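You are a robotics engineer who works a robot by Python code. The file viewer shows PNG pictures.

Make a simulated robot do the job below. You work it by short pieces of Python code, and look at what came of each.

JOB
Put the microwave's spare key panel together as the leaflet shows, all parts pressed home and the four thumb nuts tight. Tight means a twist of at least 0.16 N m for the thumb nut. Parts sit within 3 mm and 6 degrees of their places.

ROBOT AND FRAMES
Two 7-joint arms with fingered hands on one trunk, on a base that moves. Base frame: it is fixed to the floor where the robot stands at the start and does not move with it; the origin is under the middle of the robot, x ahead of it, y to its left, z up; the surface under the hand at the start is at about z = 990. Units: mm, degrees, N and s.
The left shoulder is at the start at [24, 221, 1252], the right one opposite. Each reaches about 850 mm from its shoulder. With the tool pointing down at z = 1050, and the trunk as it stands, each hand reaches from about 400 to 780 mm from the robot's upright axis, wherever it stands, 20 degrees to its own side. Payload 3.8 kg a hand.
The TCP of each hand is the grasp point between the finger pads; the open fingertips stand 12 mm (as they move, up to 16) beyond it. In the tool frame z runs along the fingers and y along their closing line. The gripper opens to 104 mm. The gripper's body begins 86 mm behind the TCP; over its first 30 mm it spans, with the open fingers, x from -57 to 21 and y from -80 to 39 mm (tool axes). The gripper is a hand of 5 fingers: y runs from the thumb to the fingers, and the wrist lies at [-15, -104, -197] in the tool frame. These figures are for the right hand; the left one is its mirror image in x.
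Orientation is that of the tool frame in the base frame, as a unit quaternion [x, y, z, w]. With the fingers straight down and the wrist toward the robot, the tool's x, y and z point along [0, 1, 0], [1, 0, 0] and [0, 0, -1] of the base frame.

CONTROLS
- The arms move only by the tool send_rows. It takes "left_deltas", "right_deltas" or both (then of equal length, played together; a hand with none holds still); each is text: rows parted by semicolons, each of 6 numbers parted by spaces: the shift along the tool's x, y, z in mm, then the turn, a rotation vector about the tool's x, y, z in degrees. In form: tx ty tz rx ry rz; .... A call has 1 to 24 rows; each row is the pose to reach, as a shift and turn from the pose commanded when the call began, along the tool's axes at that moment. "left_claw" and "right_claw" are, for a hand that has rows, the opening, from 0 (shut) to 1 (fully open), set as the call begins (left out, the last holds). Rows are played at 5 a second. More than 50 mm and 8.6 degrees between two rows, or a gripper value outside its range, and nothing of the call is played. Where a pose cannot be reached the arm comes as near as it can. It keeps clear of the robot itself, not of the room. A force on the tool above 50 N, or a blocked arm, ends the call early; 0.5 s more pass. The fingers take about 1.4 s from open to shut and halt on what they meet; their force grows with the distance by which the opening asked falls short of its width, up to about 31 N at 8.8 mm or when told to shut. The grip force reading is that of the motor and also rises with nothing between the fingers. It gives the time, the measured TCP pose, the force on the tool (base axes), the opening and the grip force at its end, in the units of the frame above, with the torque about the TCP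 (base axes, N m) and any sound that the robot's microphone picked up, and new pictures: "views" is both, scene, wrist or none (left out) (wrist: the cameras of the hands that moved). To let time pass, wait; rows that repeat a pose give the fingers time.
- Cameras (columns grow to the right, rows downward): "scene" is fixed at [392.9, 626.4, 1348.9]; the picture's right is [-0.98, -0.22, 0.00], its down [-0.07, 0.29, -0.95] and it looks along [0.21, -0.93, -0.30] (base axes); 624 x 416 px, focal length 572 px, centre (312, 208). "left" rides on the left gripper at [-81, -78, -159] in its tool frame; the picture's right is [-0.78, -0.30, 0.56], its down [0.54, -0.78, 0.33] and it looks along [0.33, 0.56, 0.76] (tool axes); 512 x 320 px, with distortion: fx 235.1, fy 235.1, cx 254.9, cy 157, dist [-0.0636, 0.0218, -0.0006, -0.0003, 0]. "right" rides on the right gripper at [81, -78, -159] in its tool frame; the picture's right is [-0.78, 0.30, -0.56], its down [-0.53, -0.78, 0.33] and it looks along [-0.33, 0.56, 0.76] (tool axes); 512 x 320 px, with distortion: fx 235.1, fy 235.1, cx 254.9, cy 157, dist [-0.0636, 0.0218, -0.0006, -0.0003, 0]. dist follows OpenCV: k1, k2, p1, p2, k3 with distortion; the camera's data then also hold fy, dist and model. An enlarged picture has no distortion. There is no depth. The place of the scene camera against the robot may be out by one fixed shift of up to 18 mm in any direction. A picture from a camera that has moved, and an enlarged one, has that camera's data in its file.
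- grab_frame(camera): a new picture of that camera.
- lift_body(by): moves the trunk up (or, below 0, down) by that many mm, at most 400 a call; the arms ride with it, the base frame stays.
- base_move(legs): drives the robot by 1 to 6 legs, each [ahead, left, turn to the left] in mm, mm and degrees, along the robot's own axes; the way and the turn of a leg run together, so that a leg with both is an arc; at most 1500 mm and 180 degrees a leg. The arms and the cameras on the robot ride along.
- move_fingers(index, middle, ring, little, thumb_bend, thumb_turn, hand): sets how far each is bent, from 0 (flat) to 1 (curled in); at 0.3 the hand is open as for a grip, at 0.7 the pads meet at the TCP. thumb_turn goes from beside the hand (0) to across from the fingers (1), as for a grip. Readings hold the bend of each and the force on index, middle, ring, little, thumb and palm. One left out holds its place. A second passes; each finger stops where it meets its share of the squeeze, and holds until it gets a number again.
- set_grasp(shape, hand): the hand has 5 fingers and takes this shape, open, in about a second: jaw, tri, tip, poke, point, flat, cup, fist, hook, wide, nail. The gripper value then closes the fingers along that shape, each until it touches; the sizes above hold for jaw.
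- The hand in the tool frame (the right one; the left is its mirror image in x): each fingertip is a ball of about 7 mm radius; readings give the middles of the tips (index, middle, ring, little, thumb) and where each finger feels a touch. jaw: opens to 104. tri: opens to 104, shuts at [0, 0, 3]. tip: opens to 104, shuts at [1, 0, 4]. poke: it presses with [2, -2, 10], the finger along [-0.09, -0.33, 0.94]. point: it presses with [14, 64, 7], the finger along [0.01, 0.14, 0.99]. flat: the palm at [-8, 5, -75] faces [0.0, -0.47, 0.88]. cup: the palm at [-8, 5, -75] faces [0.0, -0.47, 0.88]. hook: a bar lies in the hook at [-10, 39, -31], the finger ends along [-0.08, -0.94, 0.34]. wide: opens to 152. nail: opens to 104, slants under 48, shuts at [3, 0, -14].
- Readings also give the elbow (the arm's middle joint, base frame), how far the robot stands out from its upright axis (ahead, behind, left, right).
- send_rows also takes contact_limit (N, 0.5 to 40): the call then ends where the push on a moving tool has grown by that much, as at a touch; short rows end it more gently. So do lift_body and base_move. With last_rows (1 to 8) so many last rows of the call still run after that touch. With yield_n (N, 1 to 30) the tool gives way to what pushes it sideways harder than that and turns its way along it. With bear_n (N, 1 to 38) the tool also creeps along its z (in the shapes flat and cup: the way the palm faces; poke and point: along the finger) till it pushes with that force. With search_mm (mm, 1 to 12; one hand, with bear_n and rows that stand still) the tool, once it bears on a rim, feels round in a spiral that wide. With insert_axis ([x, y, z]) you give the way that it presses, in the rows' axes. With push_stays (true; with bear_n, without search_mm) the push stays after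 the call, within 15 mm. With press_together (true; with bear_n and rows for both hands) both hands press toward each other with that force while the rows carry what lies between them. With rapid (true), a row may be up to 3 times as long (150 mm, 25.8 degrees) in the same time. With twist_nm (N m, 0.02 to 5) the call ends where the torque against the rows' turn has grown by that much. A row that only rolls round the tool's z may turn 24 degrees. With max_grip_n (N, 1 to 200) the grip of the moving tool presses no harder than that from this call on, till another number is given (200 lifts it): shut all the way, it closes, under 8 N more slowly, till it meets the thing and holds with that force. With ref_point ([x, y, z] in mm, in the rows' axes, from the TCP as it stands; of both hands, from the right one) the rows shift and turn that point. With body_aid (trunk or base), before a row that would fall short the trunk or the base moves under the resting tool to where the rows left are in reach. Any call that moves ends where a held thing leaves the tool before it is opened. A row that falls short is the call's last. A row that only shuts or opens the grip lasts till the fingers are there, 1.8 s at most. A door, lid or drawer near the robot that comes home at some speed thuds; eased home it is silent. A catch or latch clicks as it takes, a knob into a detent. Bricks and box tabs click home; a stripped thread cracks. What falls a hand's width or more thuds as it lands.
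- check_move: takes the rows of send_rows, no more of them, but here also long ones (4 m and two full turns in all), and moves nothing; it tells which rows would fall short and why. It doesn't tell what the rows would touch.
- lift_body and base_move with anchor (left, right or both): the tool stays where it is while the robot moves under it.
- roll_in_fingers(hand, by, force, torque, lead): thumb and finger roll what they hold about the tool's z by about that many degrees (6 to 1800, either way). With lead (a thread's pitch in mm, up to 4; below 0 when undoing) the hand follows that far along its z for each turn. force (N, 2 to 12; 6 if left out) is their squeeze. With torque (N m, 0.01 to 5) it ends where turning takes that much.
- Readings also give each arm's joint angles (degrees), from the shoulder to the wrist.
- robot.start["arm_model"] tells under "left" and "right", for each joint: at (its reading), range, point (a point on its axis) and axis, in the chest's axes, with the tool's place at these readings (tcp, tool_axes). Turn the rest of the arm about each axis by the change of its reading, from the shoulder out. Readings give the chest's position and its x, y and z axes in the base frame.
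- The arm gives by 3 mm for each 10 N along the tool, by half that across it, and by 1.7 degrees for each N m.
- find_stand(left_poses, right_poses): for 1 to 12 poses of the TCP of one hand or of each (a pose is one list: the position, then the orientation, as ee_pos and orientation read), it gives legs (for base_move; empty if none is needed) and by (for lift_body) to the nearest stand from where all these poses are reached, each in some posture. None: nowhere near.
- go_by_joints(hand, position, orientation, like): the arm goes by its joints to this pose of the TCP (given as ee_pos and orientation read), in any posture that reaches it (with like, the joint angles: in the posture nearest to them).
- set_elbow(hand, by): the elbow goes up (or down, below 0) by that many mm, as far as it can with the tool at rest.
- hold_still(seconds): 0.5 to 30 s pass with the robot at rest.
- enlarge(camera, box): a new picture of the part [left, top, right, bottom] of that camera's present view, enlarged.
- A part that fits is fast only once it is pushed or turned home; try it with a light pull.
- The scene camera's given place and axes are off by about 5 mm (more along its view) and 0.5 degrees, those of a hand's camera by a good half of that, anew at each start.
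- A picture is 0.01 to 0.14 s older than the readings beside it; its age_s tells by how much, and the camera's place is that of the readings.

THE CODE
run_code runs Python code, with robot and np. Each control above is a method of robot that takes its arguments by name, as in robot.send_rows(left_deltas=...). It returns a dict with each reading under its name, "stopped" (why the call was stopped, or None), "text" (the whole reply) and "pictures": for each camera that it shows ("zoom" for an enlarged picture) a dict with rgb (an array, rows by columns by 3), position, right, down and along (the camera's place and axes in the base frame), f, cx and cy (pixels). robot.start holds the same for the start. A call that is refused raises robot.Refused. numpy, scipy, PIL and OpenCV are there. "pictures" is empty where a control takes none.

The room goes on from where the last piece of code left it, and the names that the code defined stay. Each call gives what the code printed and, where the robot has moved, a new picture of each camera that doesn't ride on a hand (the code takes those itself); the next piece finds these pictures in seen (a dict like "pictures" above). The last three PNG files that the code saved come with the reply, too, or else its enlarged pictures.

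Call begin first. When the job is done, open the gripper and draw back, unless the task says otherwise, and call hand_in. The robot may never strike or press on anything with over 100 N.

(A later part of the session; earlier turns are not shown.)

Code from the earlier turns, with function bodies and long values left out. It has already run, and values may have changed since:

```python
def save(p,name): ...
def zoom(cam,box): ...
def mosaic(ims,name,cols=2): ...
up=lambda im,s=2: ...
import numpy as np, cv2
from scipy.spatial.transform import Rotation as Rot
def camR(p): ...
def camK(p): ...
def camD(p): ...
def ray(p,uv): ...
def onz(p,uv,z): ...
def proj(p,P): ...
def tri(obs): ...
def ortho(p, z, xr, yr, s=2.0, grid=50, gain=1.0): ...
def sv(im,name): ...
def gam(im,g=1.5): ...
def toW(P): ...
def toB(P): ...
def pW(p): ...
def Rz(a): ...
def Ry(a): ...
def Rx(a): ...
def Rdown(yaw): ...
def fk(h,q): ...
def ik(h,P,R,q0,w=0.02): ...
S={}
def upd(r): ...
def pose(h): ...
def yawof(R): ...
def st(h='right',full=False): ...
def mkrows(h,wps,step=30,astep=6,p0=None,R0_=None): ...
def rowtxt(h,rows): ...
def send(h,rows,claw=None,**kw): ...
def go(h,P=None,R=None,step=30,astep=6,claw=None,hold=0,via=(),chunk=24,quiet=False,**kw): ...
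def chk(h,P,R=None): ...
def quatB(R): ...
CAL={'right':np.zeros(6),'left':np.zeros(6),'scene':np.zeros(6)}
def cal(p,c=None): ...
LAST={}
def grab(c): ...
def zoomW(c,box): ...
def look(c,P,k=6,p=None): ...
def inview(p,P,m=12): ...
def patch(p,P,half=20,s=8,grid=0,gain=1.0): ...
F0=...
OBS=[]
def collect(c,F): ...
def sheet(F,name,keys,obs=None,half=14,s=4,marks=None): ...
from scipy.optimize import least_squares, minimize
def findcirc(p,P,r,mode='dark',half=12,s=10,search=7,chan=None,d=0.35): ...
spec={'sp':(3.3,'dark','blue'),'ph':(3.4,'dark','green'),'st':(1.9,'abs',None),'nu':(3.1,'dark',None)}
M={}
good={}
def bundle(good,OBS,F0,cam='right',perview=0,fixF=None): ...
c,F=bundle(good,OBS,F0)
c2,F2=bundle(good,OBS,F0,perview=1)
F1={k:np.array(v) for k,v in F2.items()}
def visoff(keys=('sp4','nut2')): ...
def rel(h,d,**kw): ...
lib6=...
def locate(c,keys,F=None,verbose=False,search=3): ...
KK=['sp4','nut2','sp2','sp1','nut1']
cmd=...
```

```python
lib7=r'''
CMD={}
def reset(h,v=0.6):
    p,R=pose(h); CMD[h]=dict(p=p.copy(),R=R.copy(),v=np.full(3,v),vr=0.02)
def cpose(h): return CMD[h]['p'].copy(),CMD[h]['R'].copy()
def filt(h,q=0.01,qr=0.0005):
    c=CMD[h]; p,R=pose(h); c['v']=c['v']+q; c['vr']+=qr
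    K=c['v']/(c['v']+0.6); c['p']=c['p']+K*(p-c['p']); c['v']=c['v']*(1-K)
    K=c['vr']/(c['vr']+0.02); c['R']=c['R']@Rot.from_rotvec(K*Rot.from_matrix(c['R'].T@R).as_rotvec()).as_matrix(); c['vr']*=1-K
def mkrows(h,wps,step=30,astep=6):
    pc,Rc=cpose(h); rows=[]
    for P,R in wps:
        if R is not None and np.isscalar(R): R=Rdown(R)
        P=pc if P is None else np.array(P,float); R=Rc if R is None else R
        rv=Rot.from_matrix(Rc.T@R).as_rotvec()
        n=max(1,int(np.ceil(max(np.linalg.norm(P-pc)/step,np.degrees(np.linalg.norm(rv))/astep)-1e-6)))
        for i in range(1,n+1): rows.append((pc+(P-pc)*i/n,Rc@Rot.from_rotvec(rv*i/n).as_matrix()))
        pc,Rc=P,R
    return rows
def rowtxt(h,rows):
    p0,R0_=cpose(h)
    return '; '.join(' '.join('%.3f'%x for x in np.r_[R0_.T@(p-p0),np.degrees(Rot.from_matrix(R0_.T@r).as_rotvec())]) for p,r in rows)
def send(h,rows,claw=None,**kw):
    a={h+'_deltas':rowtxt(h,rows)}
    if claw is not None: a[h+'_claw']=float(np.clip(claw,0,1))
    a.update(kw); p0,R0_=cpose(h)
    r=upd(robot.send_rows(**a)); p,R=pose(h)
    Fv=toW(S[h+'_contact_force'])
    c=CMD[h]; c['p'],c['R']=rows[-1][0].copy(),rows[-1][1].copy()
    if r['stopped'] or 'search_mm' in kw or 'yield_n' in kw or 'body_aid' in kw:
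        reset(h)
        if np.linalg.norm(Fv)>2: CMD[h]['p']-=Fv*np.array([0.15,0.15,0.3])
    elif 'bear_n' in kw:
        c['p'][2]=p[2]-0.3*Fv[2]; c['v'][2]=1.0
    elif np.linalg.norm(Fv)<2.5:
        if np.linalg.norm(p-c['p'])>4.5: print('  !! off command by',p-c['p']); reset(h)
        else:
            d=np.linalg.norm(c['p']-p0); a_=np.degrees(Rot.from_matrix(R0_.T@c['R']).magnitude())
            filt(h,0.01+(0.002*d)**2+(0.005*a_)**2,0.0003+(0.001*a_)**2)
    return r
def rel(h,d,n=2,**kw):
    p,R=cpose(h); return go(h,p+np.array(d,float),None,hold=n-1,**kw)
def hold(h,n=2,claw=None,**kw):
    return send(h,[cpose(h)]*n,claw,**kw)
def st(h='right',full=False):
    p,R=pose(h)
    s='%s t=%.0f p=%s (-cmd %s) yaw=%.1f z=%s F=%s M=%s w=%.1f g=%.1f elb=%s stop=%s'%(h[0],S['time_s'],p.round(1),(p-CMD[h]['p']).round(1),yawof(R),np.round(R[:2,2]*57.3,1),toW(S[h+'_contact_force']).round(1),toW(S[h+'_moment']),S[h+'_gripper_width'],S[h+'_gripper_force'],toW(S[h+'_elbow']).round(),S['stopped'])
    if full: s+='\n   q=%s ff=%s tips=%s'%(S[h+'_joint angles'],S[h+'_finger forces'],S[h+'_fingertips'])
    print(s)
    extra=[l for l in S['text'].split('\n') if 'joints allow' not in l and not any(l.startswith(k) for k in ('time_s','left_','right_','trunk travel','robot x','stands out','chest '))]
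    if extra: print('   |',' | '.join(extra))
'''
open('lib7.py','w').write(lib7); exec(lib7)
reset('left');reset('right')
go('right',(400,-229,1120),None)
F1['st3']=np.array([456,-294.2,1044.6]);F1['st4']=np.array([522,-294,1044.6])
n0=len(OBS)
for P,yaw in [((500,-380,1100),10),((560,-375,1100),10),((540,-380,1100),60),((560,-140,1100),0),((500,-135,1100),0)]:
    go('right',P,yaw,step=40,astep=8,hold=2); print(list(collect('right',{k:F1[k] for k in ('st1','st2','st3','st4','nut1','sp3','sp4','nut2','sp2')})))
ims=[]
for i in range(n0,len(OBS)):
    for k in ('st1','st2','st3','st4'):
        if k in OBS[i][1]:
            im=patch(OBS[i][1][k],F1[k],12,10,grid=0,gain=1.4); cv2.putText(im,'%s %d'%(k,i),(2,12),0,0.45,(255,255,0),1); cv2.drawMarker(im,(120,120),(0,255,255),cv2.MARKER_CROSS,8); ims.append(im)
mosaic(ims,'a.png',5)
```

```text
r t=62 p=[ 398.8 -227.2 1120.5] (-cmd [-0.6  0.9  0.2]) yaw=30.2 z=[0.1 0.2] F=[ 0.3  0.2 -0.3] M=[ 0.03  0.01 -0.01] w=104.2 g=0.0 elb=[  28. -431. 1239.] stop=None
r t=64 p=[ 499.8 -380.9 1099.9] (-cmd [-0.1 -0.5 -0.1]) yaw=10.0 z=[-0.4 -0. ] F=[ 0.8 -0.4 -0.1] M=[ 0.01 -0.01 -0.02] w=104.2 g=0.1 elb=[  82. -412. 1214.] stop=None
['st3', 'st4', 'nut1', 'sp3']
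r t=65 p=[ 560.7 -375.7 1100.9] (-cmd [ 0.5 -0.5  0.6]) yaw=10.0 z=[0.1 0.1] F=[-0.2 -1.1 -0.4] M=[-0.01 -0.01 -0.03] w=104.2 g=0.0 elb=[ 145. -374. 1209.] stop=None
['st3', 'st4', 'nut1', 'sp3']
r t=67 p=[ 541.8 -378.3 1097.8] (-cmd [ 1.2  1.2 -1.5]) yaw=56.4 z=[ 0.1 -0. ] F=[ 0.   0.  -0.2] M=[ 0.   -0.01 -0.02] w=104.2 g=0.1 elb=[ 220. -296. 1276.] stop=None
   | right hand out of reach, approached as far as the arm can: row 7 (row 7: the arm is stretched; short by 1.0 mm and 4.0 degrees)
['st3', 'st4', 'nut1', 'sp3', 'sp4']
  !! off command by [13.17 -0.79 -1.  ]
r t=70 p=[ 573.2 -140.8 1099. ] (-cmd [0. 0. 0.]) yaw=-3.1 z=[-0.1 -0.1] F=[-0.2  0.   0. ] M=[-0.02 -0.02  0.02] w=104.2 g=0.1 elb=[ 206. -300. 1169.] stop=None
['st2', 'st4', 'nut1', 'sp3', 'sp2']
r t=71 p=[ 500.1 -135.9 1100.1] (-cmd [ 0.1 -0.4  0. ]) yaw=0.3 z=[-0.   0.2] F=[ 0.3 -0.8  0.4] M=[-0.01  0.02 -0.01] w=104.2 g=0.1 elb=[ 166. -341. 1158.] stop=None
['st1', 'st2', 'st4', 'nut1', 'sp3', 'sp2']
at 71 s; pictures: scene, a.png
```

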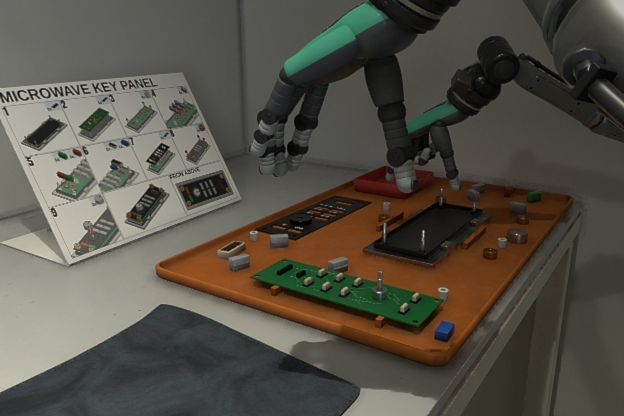

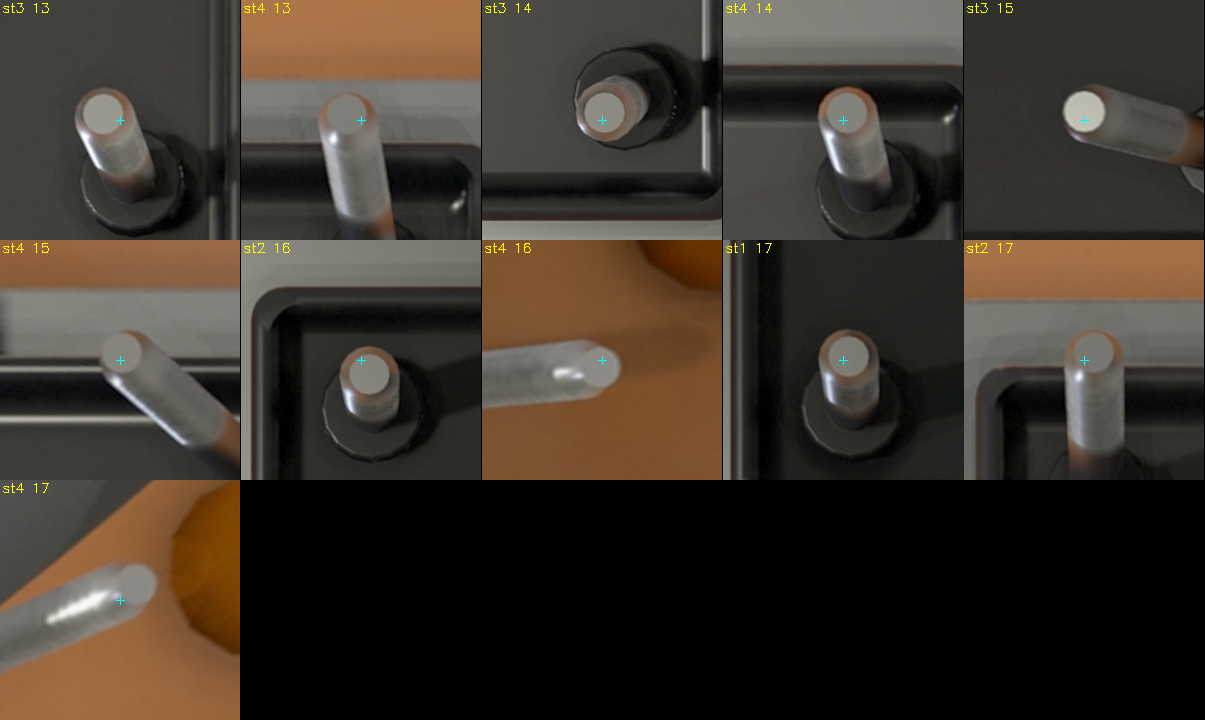

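```python
lib7=lib7.replace("if r['stopped'] or 'search_mm'","if r['stopped'] or 'out of reach' in r['text'] or 'search_mm'")
open('lib7.py','w').write(lib7); _C=CMD; exec(lib7); CMD.update(_C)
def patch2X(P,px,half,s): return np.array([P[0]+half-px[1]/s,P[1]+half-px[0]/s,P[2]])
man={(13,'st3'):(104,114),(13,'st4'):(106,115),(14,'st3'):(121,112),(14,'st4'):(124,112),(15,'st3'):(120,111),(15,'st4'):(121,112),(16,'st2'):(128,134),(16,'st4'):(119,127),(17,'st1'):(125,116),(17,'st2'):(130,113),(17,'st4'):(137,104)}
for (i,k),px in man.items():
    good[(i,k)]=(proj(OBS[i][1][k],patch2X(F1[k],px,12,10))[0],1.0)
for i in range(n0,len(OBS)):
    for k,z in OBS[i][1].items():
        if k[:2] in('sp','nu'):
            r_,mode,ch=spec[k[:2]]; X,rr,sc,uv=findcirc(z,F1[k],r_,mode,chan=ch,search=4)
            if sc>4.8: good[(i,k)]=(uv,1.0 if k[:2]=='sp' else 0.6)
def bundle2(good,OBS,F0,c0):
    keys=sorted({k for i,k in good if sum(1 for j,kk in good if kk==k)>=2})
    views=sorted({i for i,k in good}); items=[(i,k,uv,w) for (i,k),(uv,w) in good.items() if k in keys]
    def unpack(x): return x[:6],{k:x[6+3*j:9+3*j] for j,k in enumerate(keys)},x[6+3*len(keys):].reshape(-1,6)
    def f(x):
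        c,F,pv=unpack(x); out=[]
        for i,k,uv,w in items:
            z=cal(OBS[i][1][k],c+pv[views.index(i)]); dist=(F[k]-z['position'])@z['along']
            out.append((proj(z,F[k])[0]-uv)*dist/z['f']*w/0.1)
        ex=[[F['sp%d'%j][2]-F['sp1'][2] for j in (2,3,4)],[F['st%d'%j][2]-F['st1'][2] for j in (2,3,4)]]
        return np.concatenate(out+[c[:3]/3,c[3:]/0.3,(pv/np.array([0.6,0.6,0.6,0.06,0.06,0.06])).ravel(),np.ravel(ex)/0.1])
    x0=np.r_[c0,np.array([F0[k] for k in keys],float).ravel(),np.zeros(6*len(views))]
    s=least_squares(f,x0,loss='soft_l1',f_scale=2.5,max_nfev=25); c,F,pv=unpack(s.x)
    print('cal',c,'sd',np.sqrt(np.diag(np.linalg.inv(s.jac.T@s.jac)))[:6],'rms',s.fun[:2*len(items)].std()*0.1,'pv sd',pv.std(0))
    return c,F
c3,F3=bundle2(good,OBS,F1,c2)
for k in F3: print(k,F3[k])
```

```text
cal [-2.38  1.32  0.13  0.   -0.23 -0.01] sd [0.72 0.46 0.85 0.05 0.03 0.05] rms 0.03497287989410401 pv sd [0.62 0.56 0.33 0.03 0.02 0.04]
nut1 [ 593.69 -193.1  1006.3 ]
nut2 [ 372.53 -125.97 1006.52]
ph1 [ 375.3    90.36 1008.62]
ph2 [ 375.29  156.38 1007.8 ]
ph3 [ 617.24   91.58 1007.79]
ph4 [ 616.75  157.4  1007.72]
sp1 [ 379.89   55.73 1008.41]
sp2 [ 736.07   18.58 1008.43]
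sp3 [ 622.92 -261.55 1008.38]
sp4 [ 369.96 -181.14 1008.43]
st1 [ 456.59  -52.17 1045.19]
st2 [ 522.45  -52.12 1045.19]
st3 [ 456.67 -293.7  1045.18]
st4 [ 522.58 -293.69 1045.22]
at 71 s; pictures: none, as the robot has not moved
```

```python
CAL['right']=c3.copy(); F1.update({k:np.array(v) for k,v in F3.items()})
go('left',(330,420,1300),0,step=40)
go('right',(500,-135,1130),None)
PV=[]
def pano(c,pts,k=3):
    p=grab(c); return [look(c,P,k) for P in pts]
def ortho_multi(ps,z,xr,yr,s,grid=10,gain=1.3):
    out=None
    for p in ps:
        im=ortho(p,z,xr,yr,s,0,gain)
        q=dict(p); q['rgb']=np.full_like(p['rgb'],255); m=ortho(q,z,xr,yr,s,0)[...,0]>250
        m=cv2.erode(m.astype(np.uint8),np.ones((5,5)))>0
        if out is None: out=im
        else: out[m]=im[m]
    return drawgrid(out,xr,yr,s,grid) if grid else out
def drawgrid(im,xr,yr,s,grid,a=0.25):
    im=np.ascontiguousarray(im); ov=im.copy()
    for x in np.arange(np.ceil(xr[0]/grid)*grid,xr[1],grid):
        r=int(round((xr[1]-x)*s)); cv2.line(ov,(0,r),(im.shape[1],r),(0,255,255),1)
        for t in (im,ov): cv2.putText(t,'%g'%x,(2,r-2),0,0.35,(255,255,0),1)
    for y in np.arange(np.ceil(yr[0]/grid)*grid,yr[1],grid):
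        c=int(round((yr[1]-y)*s)); cv2.line(ov,(c,0),(c,im.shape[0]),(0,255,255),1)
        for t in (im,ov): cv2.putText(t,'%g'%y,(c+2,10),0,0.35,(255,255,0),1)
    return cv2.addWeighted(im,1-a,ov,a,0)
go('right',(500,20,1110),60,step=40,astep=8,hold=2)
pts=[(u,v,1008) for u in (385,425,465,505,545,585,615) for v in (100,150)]
print(locate('right',['sp1','ph1','ph2','ph3','ph4','sp2'],verbose=True))
PV.append(pano('right',pts,4))
sv(ortho_multi(PV[-1],1007.8,(360,640),(70,180),5),'a.png')
sv(up(LAST['right']['rgb']),'b.png')
```

```text
l t=73 p=[ 329.6  420.  1301.1] (-cmd [-0.2  0.   0.5]) yaw=0.1 z=[-0.2 -0.4] F=[0.1 0.4 0.4] M=[0.02 0.02 0.05] w=103.9 g=0.0 elb=[  27.  584. 1282.] stop=None
r t=74 p=[ 499.3 -135.7 1129.3] (-cmd [-0.5 -0.4 -0.5]) yaw=0.1 z=[-0.2  0.3] F=[-0.5  0.  -0.9] M=[ 0.02 -0.02  0.01] w=104.2 g=0.1 elb=[ 174. -336. 1170.] stop=None
r t=76 p=[ 498.5   21.1 1109.8] (-cmd [-0.9  0.6 -0.1]) yaw=60.0 z=[-0.1 -0.2] F=[-0.1 -0.5  0.1] M=[ 0.01 -0.02 -0.01] w=104.2 g=0.0 elb=[ 226. -256. 1158.] stop=None
sp1 [-0.09  0.63  0.  ] 3.49 9.6
ph1 [0.11 0.47 0.  ] 3.24 7.3
ph2 [-0.17  0.52  0.  ] 3.27 7.5
ph3 [-0.69  0.65  0.  ] 3.13 8.5
ph4 [-0.63  0.6   0.  ] 3.27 8.6
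sp2 [-1.58  2.89  0.  ] 3.25 0.2
(array([ 498.53,   20.3 , 1110.38]), array([ 0.31,  0.39, -0.67, -0.04,  0.03,  0.01]), 5, np.float64(0.08173364080911222))
at 76 s; pictures: scene, a.png, b.png
```

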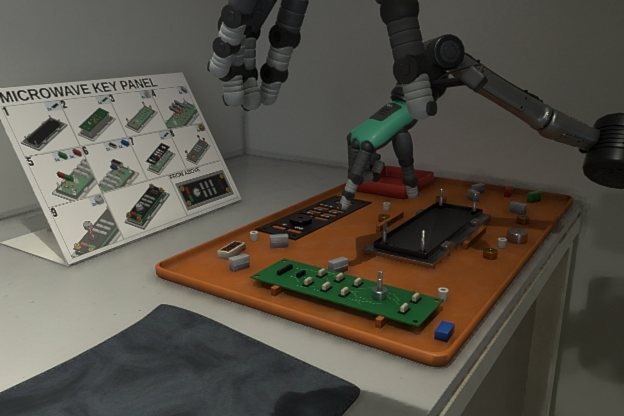

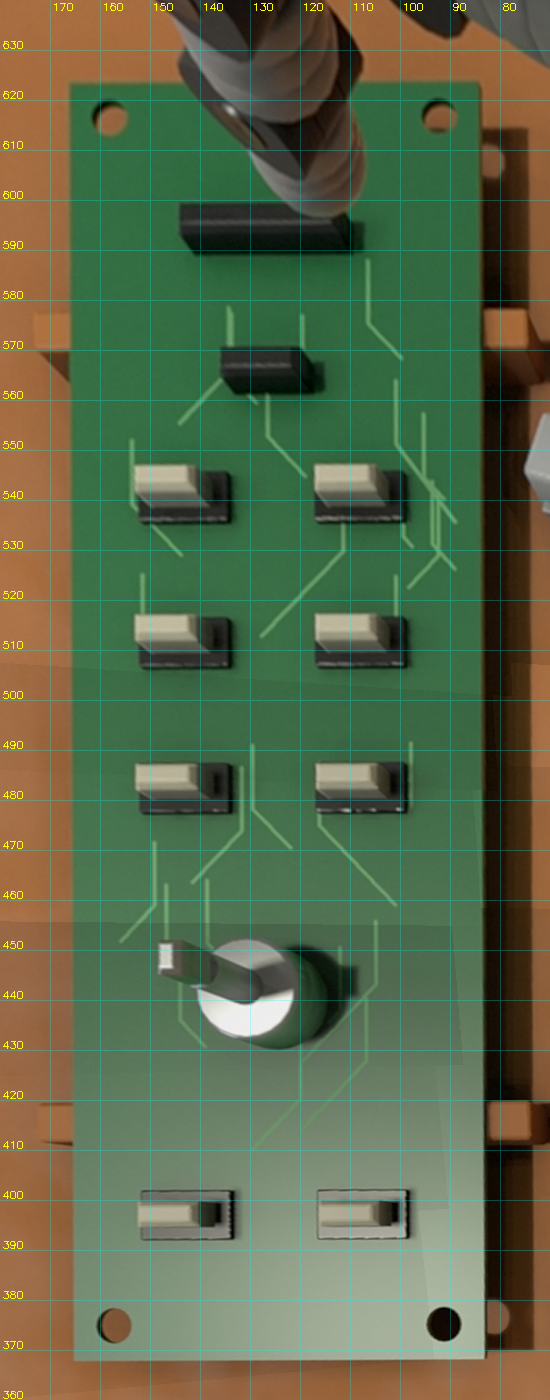

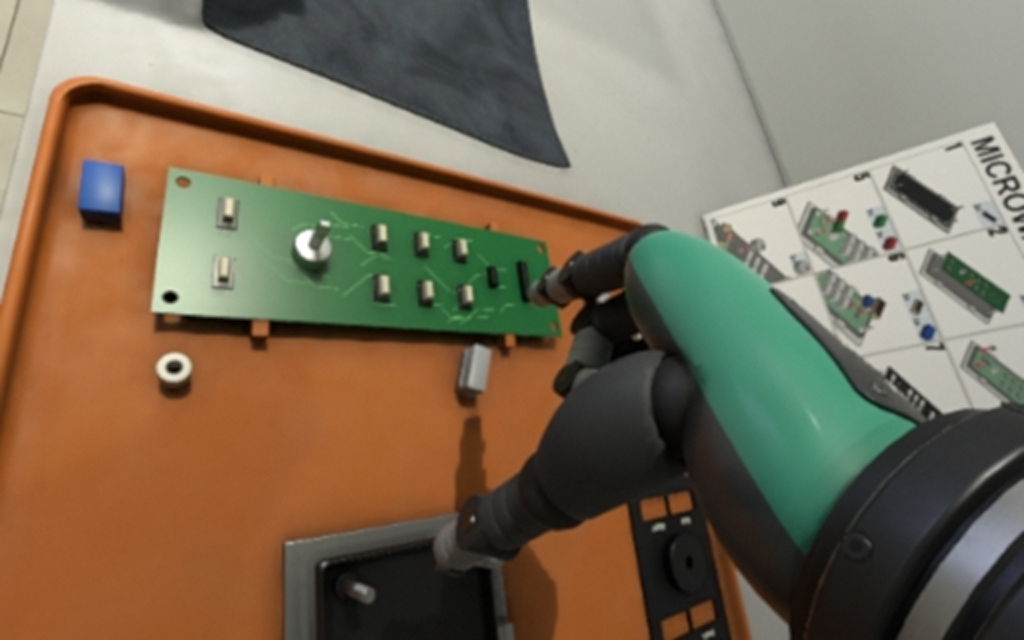

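```python
p=grab('right')
ims=[gam(look('right',P)['rgb'],1.3) for P in [(440,124,1035),(482,106,1014),(565,124,1012),(345,150,1000),(548,55,1005)]]
s=grab('scene')
ims+= [gam(look('scene',P,10)['rgb'],1.4) for P in [(440,124,1030),(482,106,1014),(575,124,1012)]]
mosaic(ims,'a.png')
go('right',(640,10,1090),20,step=40,astep=8,hold=2)
p=grab('right')
Zs=[look('right',P,k) for P,k in [((725,88,1005),5),((680,128,1005),6),((690,20,1005),6)]]
mosaic([gam(z['rgb'],1.3) for z in Zs]+[p['rgb']],'b.png')
```

```text
r t=78 p=[ 639.9   10.4 1088.6] (-cmd [-0.   0.2 -0.9]) yaw=20.2 z=[ 0.1 -0.2] F=[0.5 0.4 0.8] M=[-0.01 -0.    0.02] w=104.2 g=0.2 elb=[ 258. -173. 1205.] stop=None
at 78 s; pictures: scene, a.png, b.png
```

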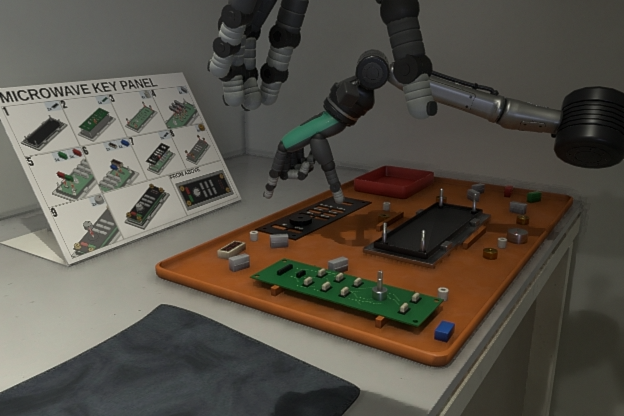

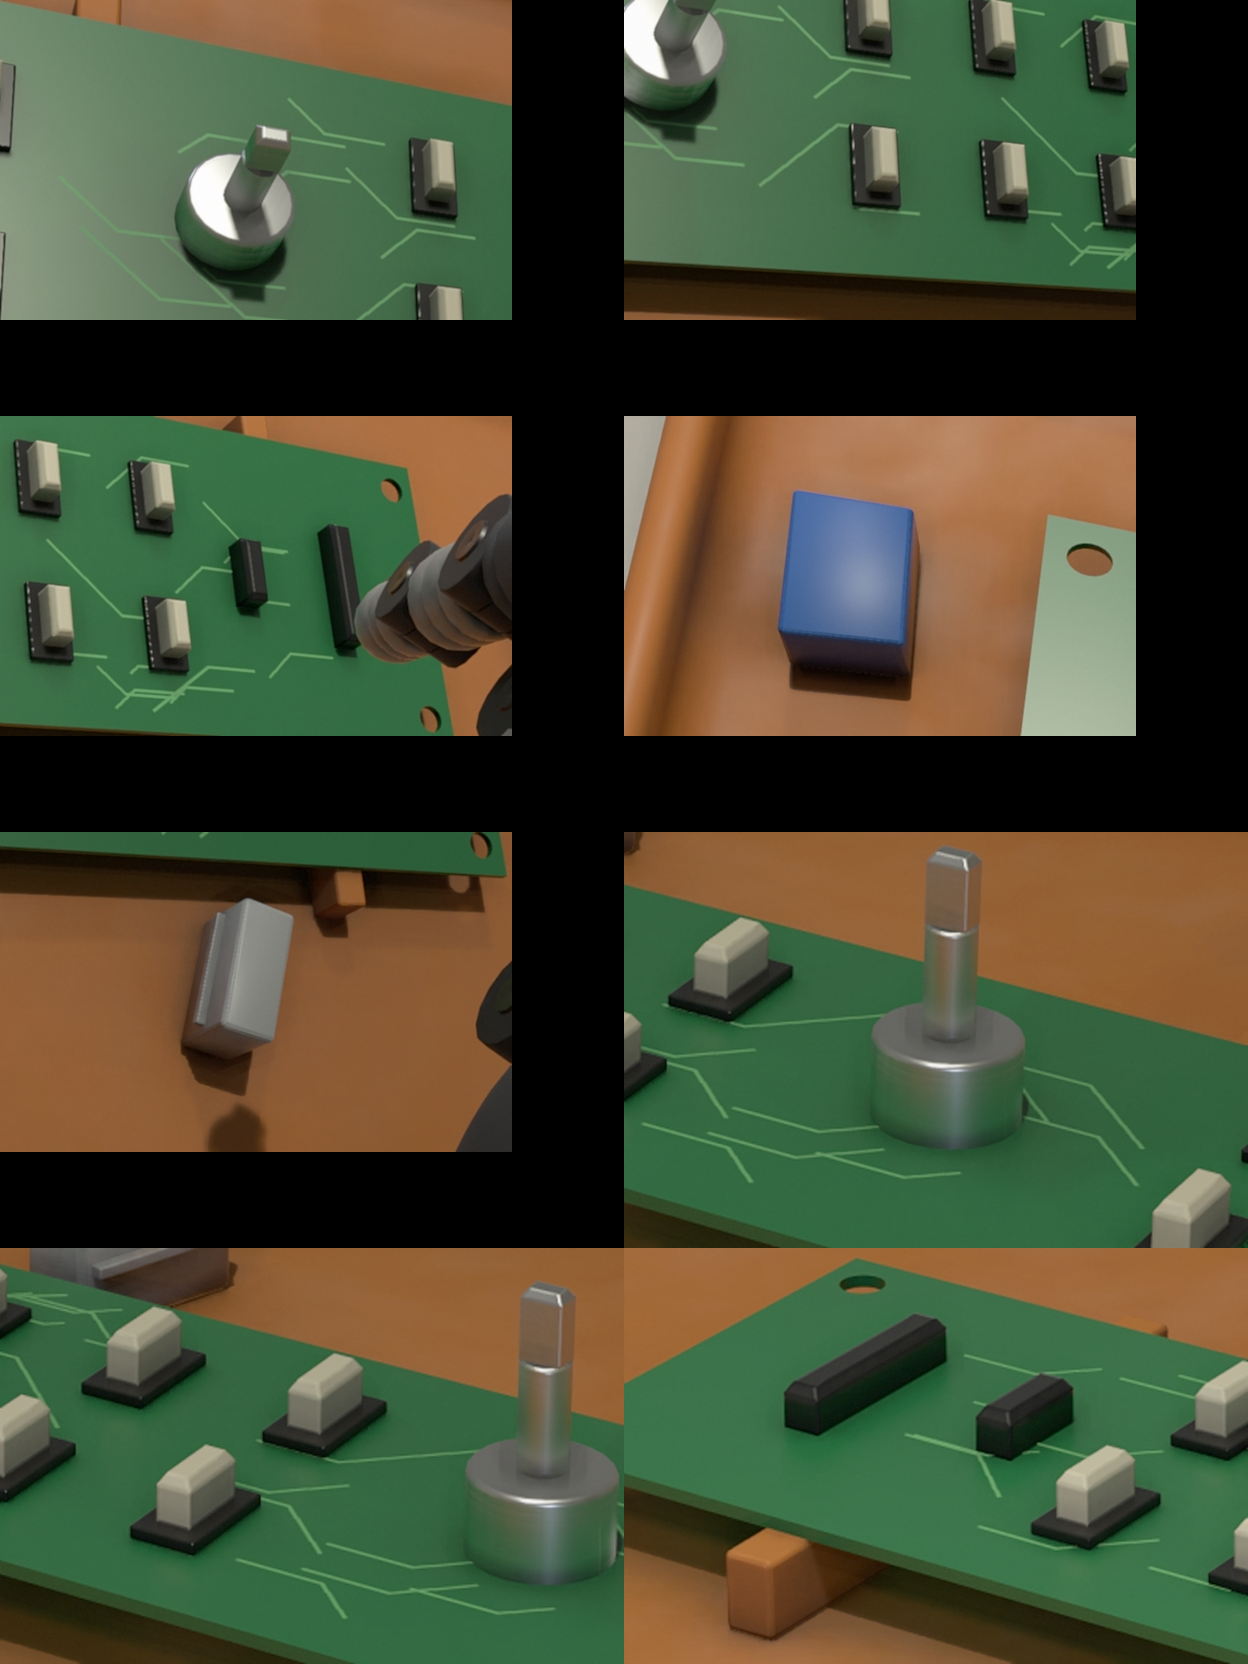

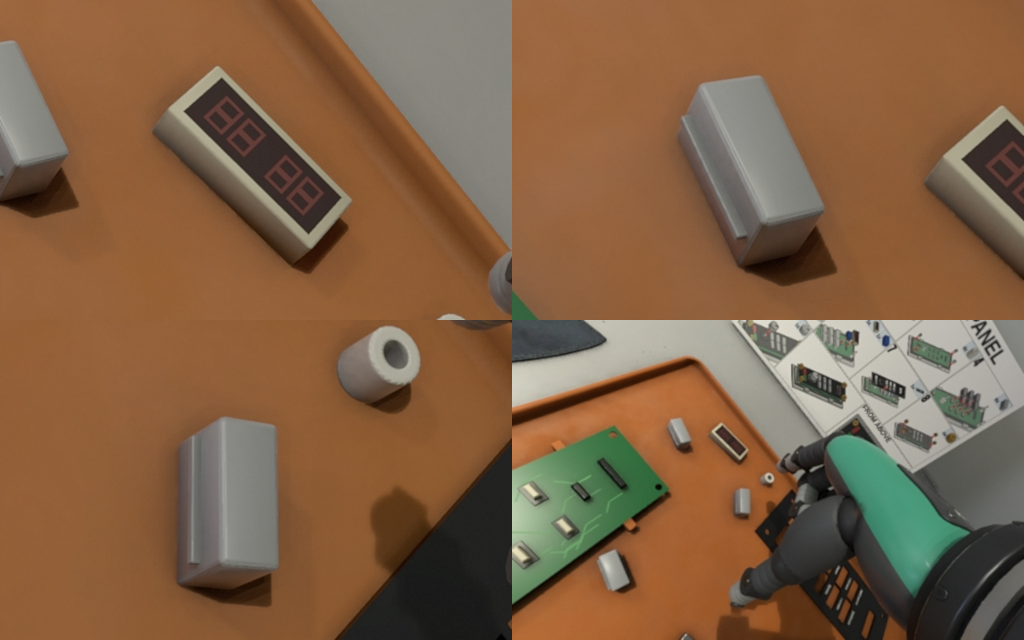

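```python
go('right',(640,-130,1130),10,step=40,astep=8,hold=2)
p=grab('right'); sv(up(p['rgb']),'a.png')
s=grab('scene')
sv(up(gam(zoomW('scene',[165,165,240,215])['rgb'],1.6)),'b.png')
sv(up(gam(zoomW('scene',[80,135,155,195])['rgb'],1.6)),'c.png')
```

```text
r t=79 p=[ 639.8 -130.9 1127.4] (-cmd [-0.1 -0.6 -1.7]) yaw=9.8 z=[ 0.2 -0.1] F=[0.5 0.2 0. ] M=[-0.03 -0.    0.03] w=104.2 g=0.1 elb=[ 241. -251. 1213.] stop=None
at 79 s; pictures: scene, a.png, b.png, c.png
```

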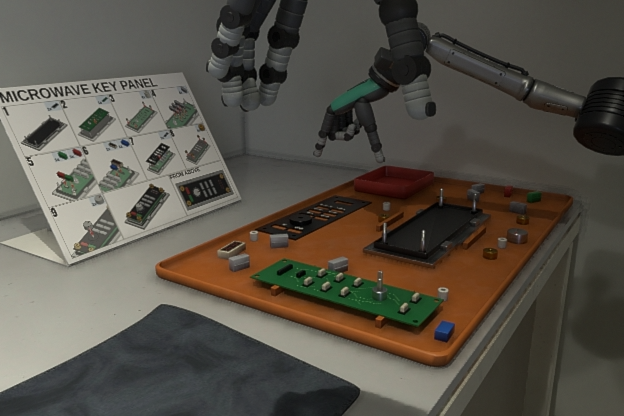

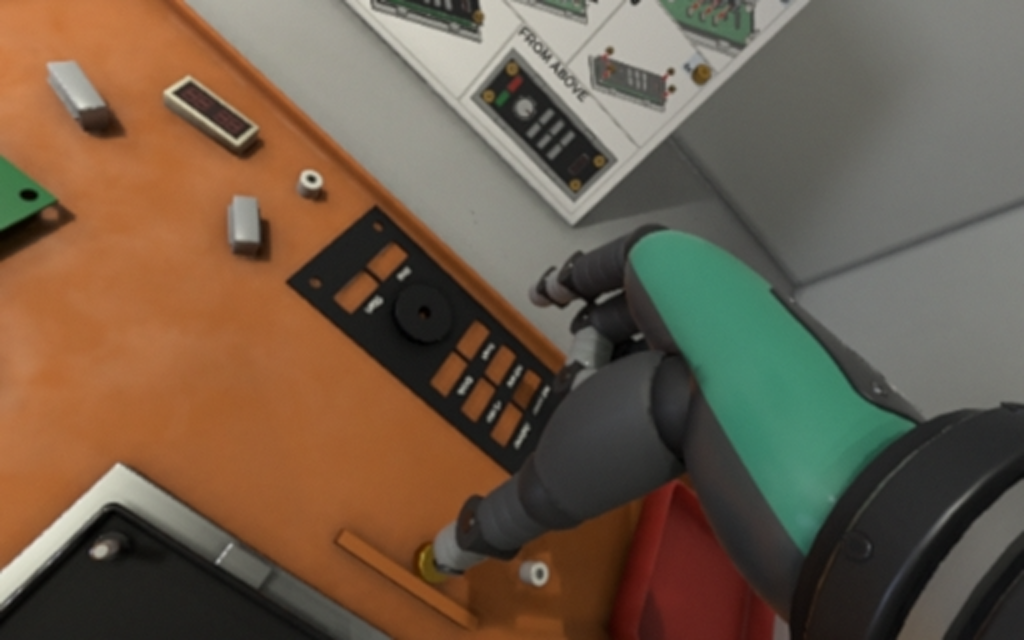

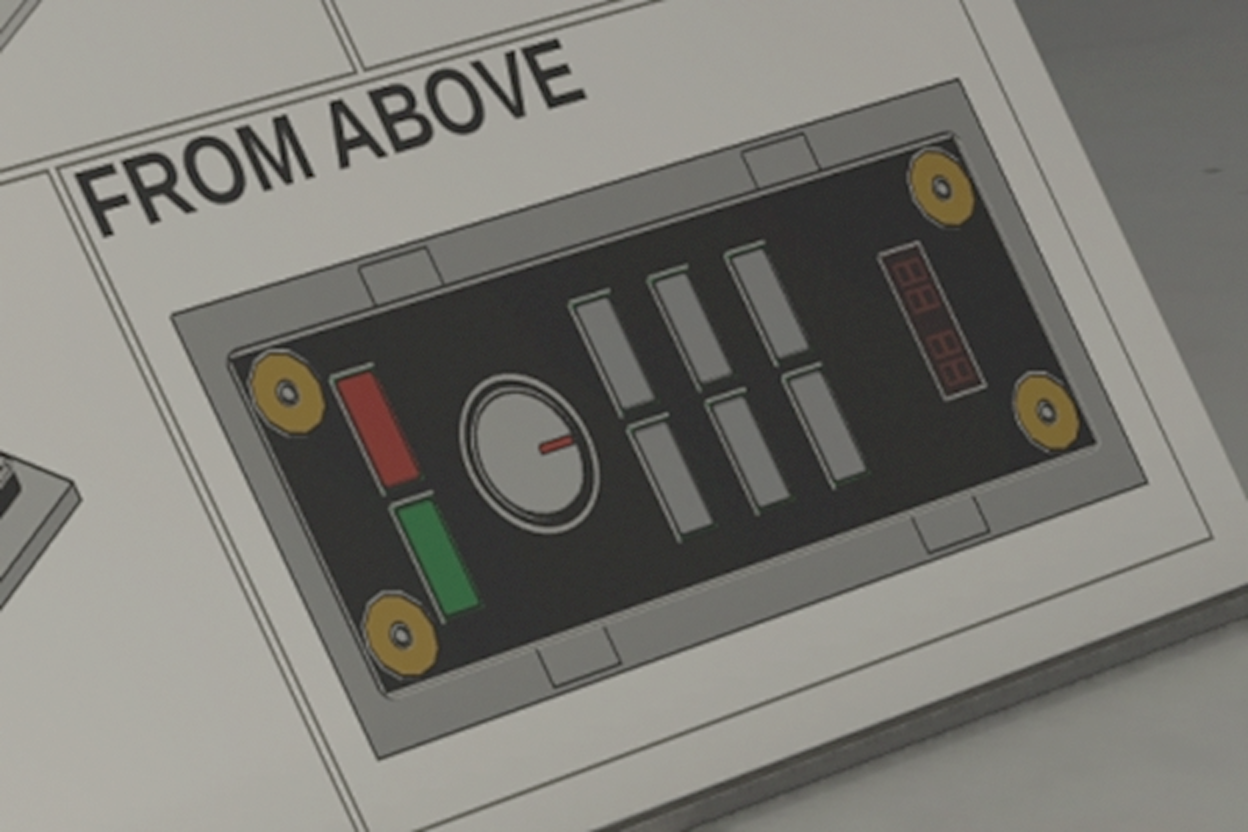

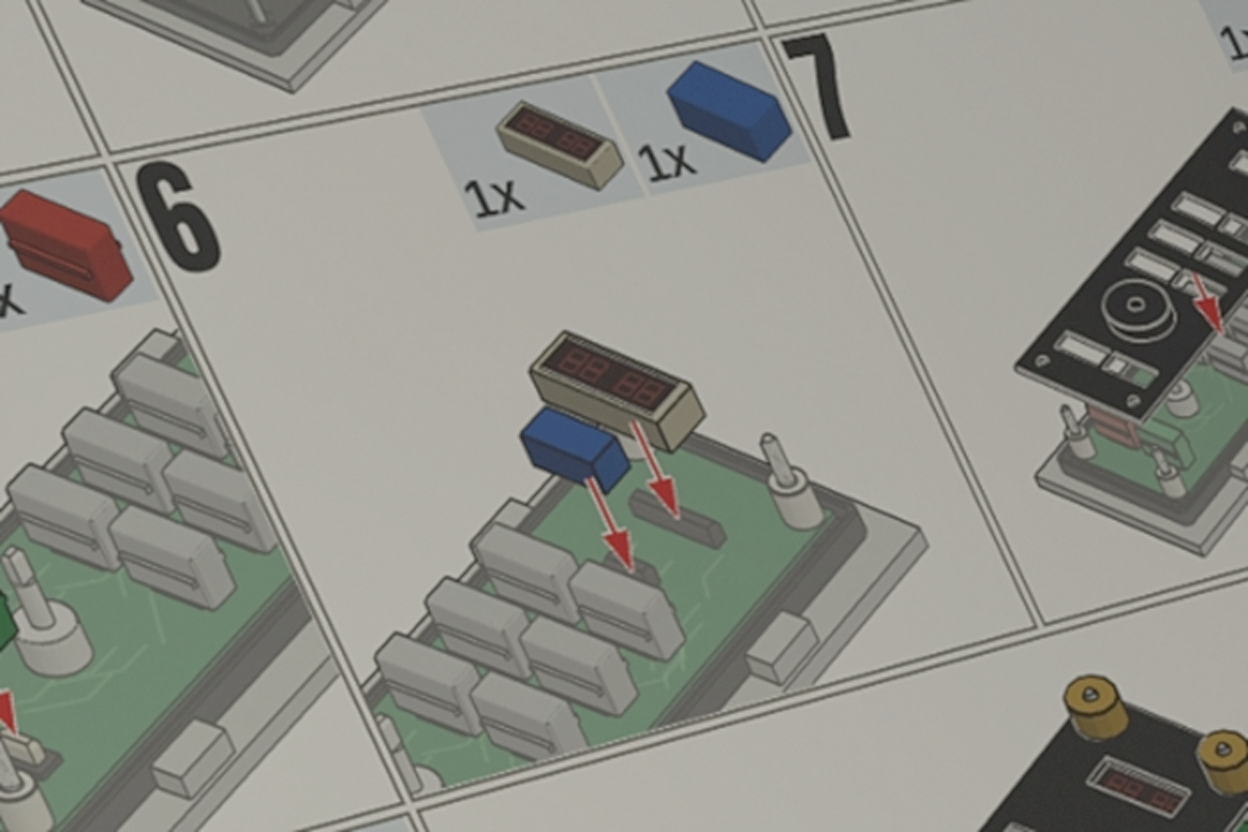

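```python
s=grab('scene')
ks=['sp1','sp2','sp3','sp4','nut1','nut2','ph1','ph2','ph3','ph4','st1','st2','st3','st4']
SZ={k:look('scene',F1[k],12) for k in ks}
ims=[]
for k in ks:
    z=SZ[k]; im=gam(z['rgb'],1.4)[58:358,162:462].copy(); uv=proj(z,F1[k])[0]-[162,58]
    cv2.drawMarker(im,(int(uv[0]),int(uv[1])),(0,255,255),cv2.MARKER_CROSS,10); cv2.putText(im,k,(2,14),0,0.5,(255,255,0),1); ims.append(im)
mosaic(ims,'a.png',4); print(z['f'])
```

```text
6857.7
at 79 s; pictures: a.png
```

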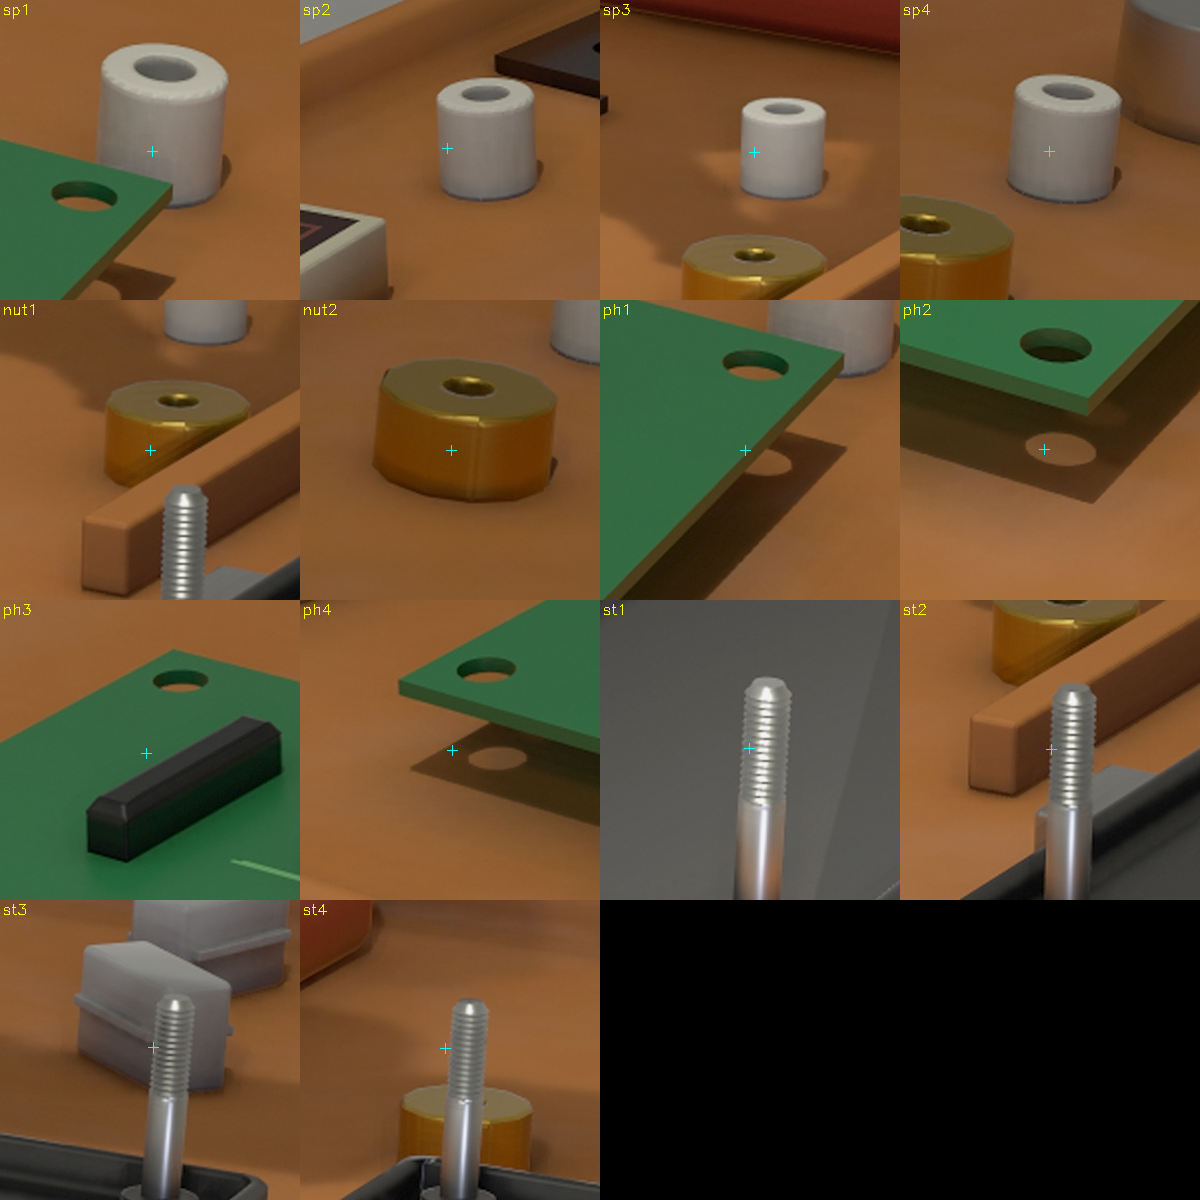

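```python
pk=dict(sp1=(165,69),sp2=(186,93),sp3=(184,109),sp4=(168,92),nut1=(178,101),nut2=(168,86),ph1=(155,65),ph2=(156,45),ph3=(180,80),ph4=(186,69),st1=(167,82),st2=(173,88),st3=(175,97),st4=(170,101))
def f(c):
    o=[]
    for k,px in pk.items():
        z=cal(SZ[k],c); d=(F1[k]-z['position'])@z['along']; o.append((proj(z,F1[k])[0]-(np.array(px)+[162,58]))*d/z['f'])
    return np.concatenate(o)
sol=least_squares(f,np.zeros(6),loss='soft_l1',f_scale=0.2); print(sol.x); print(dict(zip(pk,sol.fun.reshape(-1,2))))
CAL['scene']=sol.x.copy()
def ruler(cam,P,z0,z1,k=12,off=(0,0),p=None):
    z=p or look(cam,(P[0],P[1],(z0+z1)/2),k); im=np.ascontiguousarray(gam(z['rgb'],1.5))
    for zz in range(z0,z1+1):
        uv=proj(z,(P[0]+off[0],P[1]+off[1],zz))[0]; L=7 if zz%5==0 else 2
        cv2.line(im,(int(round(uv[0]-L)),int(round(uv[1]))),(int(round(uv[0]+L)),int(round(uv[1]))),(0,255,255),1)
        if zz%5==0: cv2.putText(im,str(zz),(int(uv[0]+9),int(uv[1]+4)),0,0.38,(255,255,0),1)
    return im
s=grab('scene')
ims=[ruler('scene',F1['st1'],1000,1046,10),ruler('scene',F1['sp4'],990,1012),ruler('scene',(440.1,123.7),1005,1048,12),ruler('scene',(482.3,141.8),1005,1022,14),ruler('scene',(591.5,124.4),1005,1018,14),ruler('scene',F1['nut2'],990,1010)]
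mosaic(ims,'a.png')
```

```text
[ 3.15 10.43 -8.14  0.15 -0.45  0.03]
{'sp1': array([-0.05, -0.23]), 'sp2': array([-0.05, -0.34]), 'sp3': array([-0.06, -0.09]), 'sp4': array([-0.19, -0.16]), 'nut1': array([-0.04, -0.02]), 'nut2': array([-0.08, -0.04]), 'ph1': array([ 0.19, -0.45]), 'ph2': array([-0.18,  0.29]), 'ph3': array([-0.18,  0.32]), 'ph4': array([0.08, 0.36]), 'st1': array([0.16, 0.05]), 'st2': array([ 0.2 , -0.09]), 'st3': array([0.13, 0.26]), 'st4': array([0.09, 0.2 ])}
at 79 s; pictures: a.png
```

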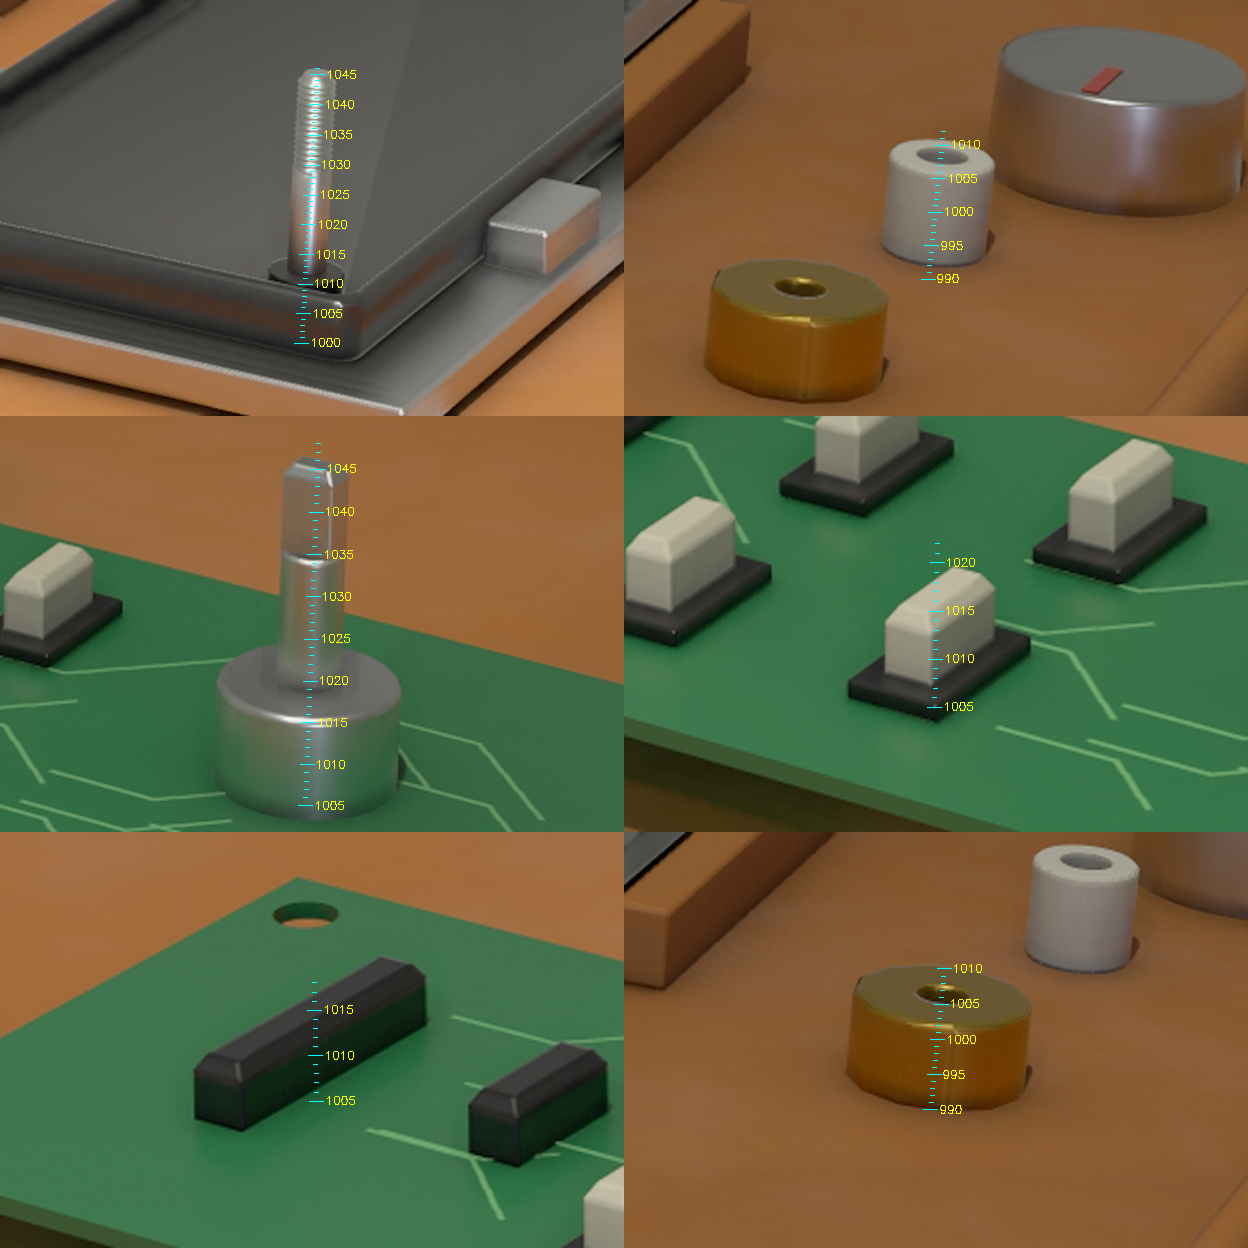

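```python
go('right',(610,-40,1070),0,step=40,astep=8)
ims=[]
for shape,claws in [('nail',(0.25,0.12)),('tip',(0.25,0.12)),('tri',(0.8,0.3))]:
    upd(robot.set_grasp(shape=shape,hand='right'))
    for c in claws:
        hold('right',2,claw=c); p,R=pose('right')
        print(shape,c,S['right_gripper_width'],S['right_fingertips'],S['right_bend'])
        s=grab('scene'); ims.append(gam(look('scene',p+[0,0,25],5)['rgb'],1.6))
mosaic(ims,'a.png')
```

```text
r t=81 p=[ 611.3  -41.5 1068.8] (-cmd [ 0.9 -1.  -0.8]) yaw=0.2 z=[0. 0.] F=[ 0.9  0.7 -0.2] M=[-0.01  0.03 -0.01] w=104.2 g=0.1 elb=[ 240. -226. 1174.] stop=None
nail 0.25 26.0 [[3.0, 20.3, -14.3], [-9.5, -3.5, -47.0], [-24.5, -7.0, -55.4], [-36.2, -8.1, -62.6], [1.8, -21.4, -15.5]] [0.71, 0.93, 0.95, 0.96, 0.5, 1.0]
nail 0.12 12.5 [[2.8, 13.1, -13.3], [-9.5, -3.5, -47.0], [-24.5, -7.0, -55.4], [-36.2, -8.1, -62.6], [1.8, -14.7, -14.7]] [0.73, 0.93, 0.95, 0.96, 0.5, 1.0]
tip 0.25 21.5 [[0.1, 20.1, 4.2], [-9.5, -3.5, -47.0], [-25.4, -6.8, -55.5], [-36.2, -8.1, -62.6], [-0.1, -20.8, 3.1]] [0.59, 0.93, 0.95, 0.96, 0.62, 1.0]
tip 0.12 12.5 [[0.5, 12.1, 3.9], [-9.5, -3.5, -47.0], [-25.4, -7.6, -55.1], [-36.5, -8.4, -61.9], [-0.3, -13.6, 3.3]] [0.66, 0.93, 0.95, 0.96, 0.65, 1.0]
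tri 0.8 81.8 [[7.3, 47.7, 3.6], [-8.9, 49.4, 3.9], [-25.4, -7.6, -55.1], [-35.4, -8.0, -62.0], [0.5, -49.9, 2.6]] [0.38, 0.38, 0.95, 0.96, 0.39, 0.99]
tri 0.3 31.4 [[8.3, 21.2, 4.2], [-8.9, 20.4, 2.4], [-25.4, -7.6, -55.1], [-35.4, -8.0, -62.0], [-0.2, -21.8, 2.1]] [0.59, 0.59, 0.95, 0.96, 0.58, 1.0]
at 93 s; pictures: scene, a.png
```

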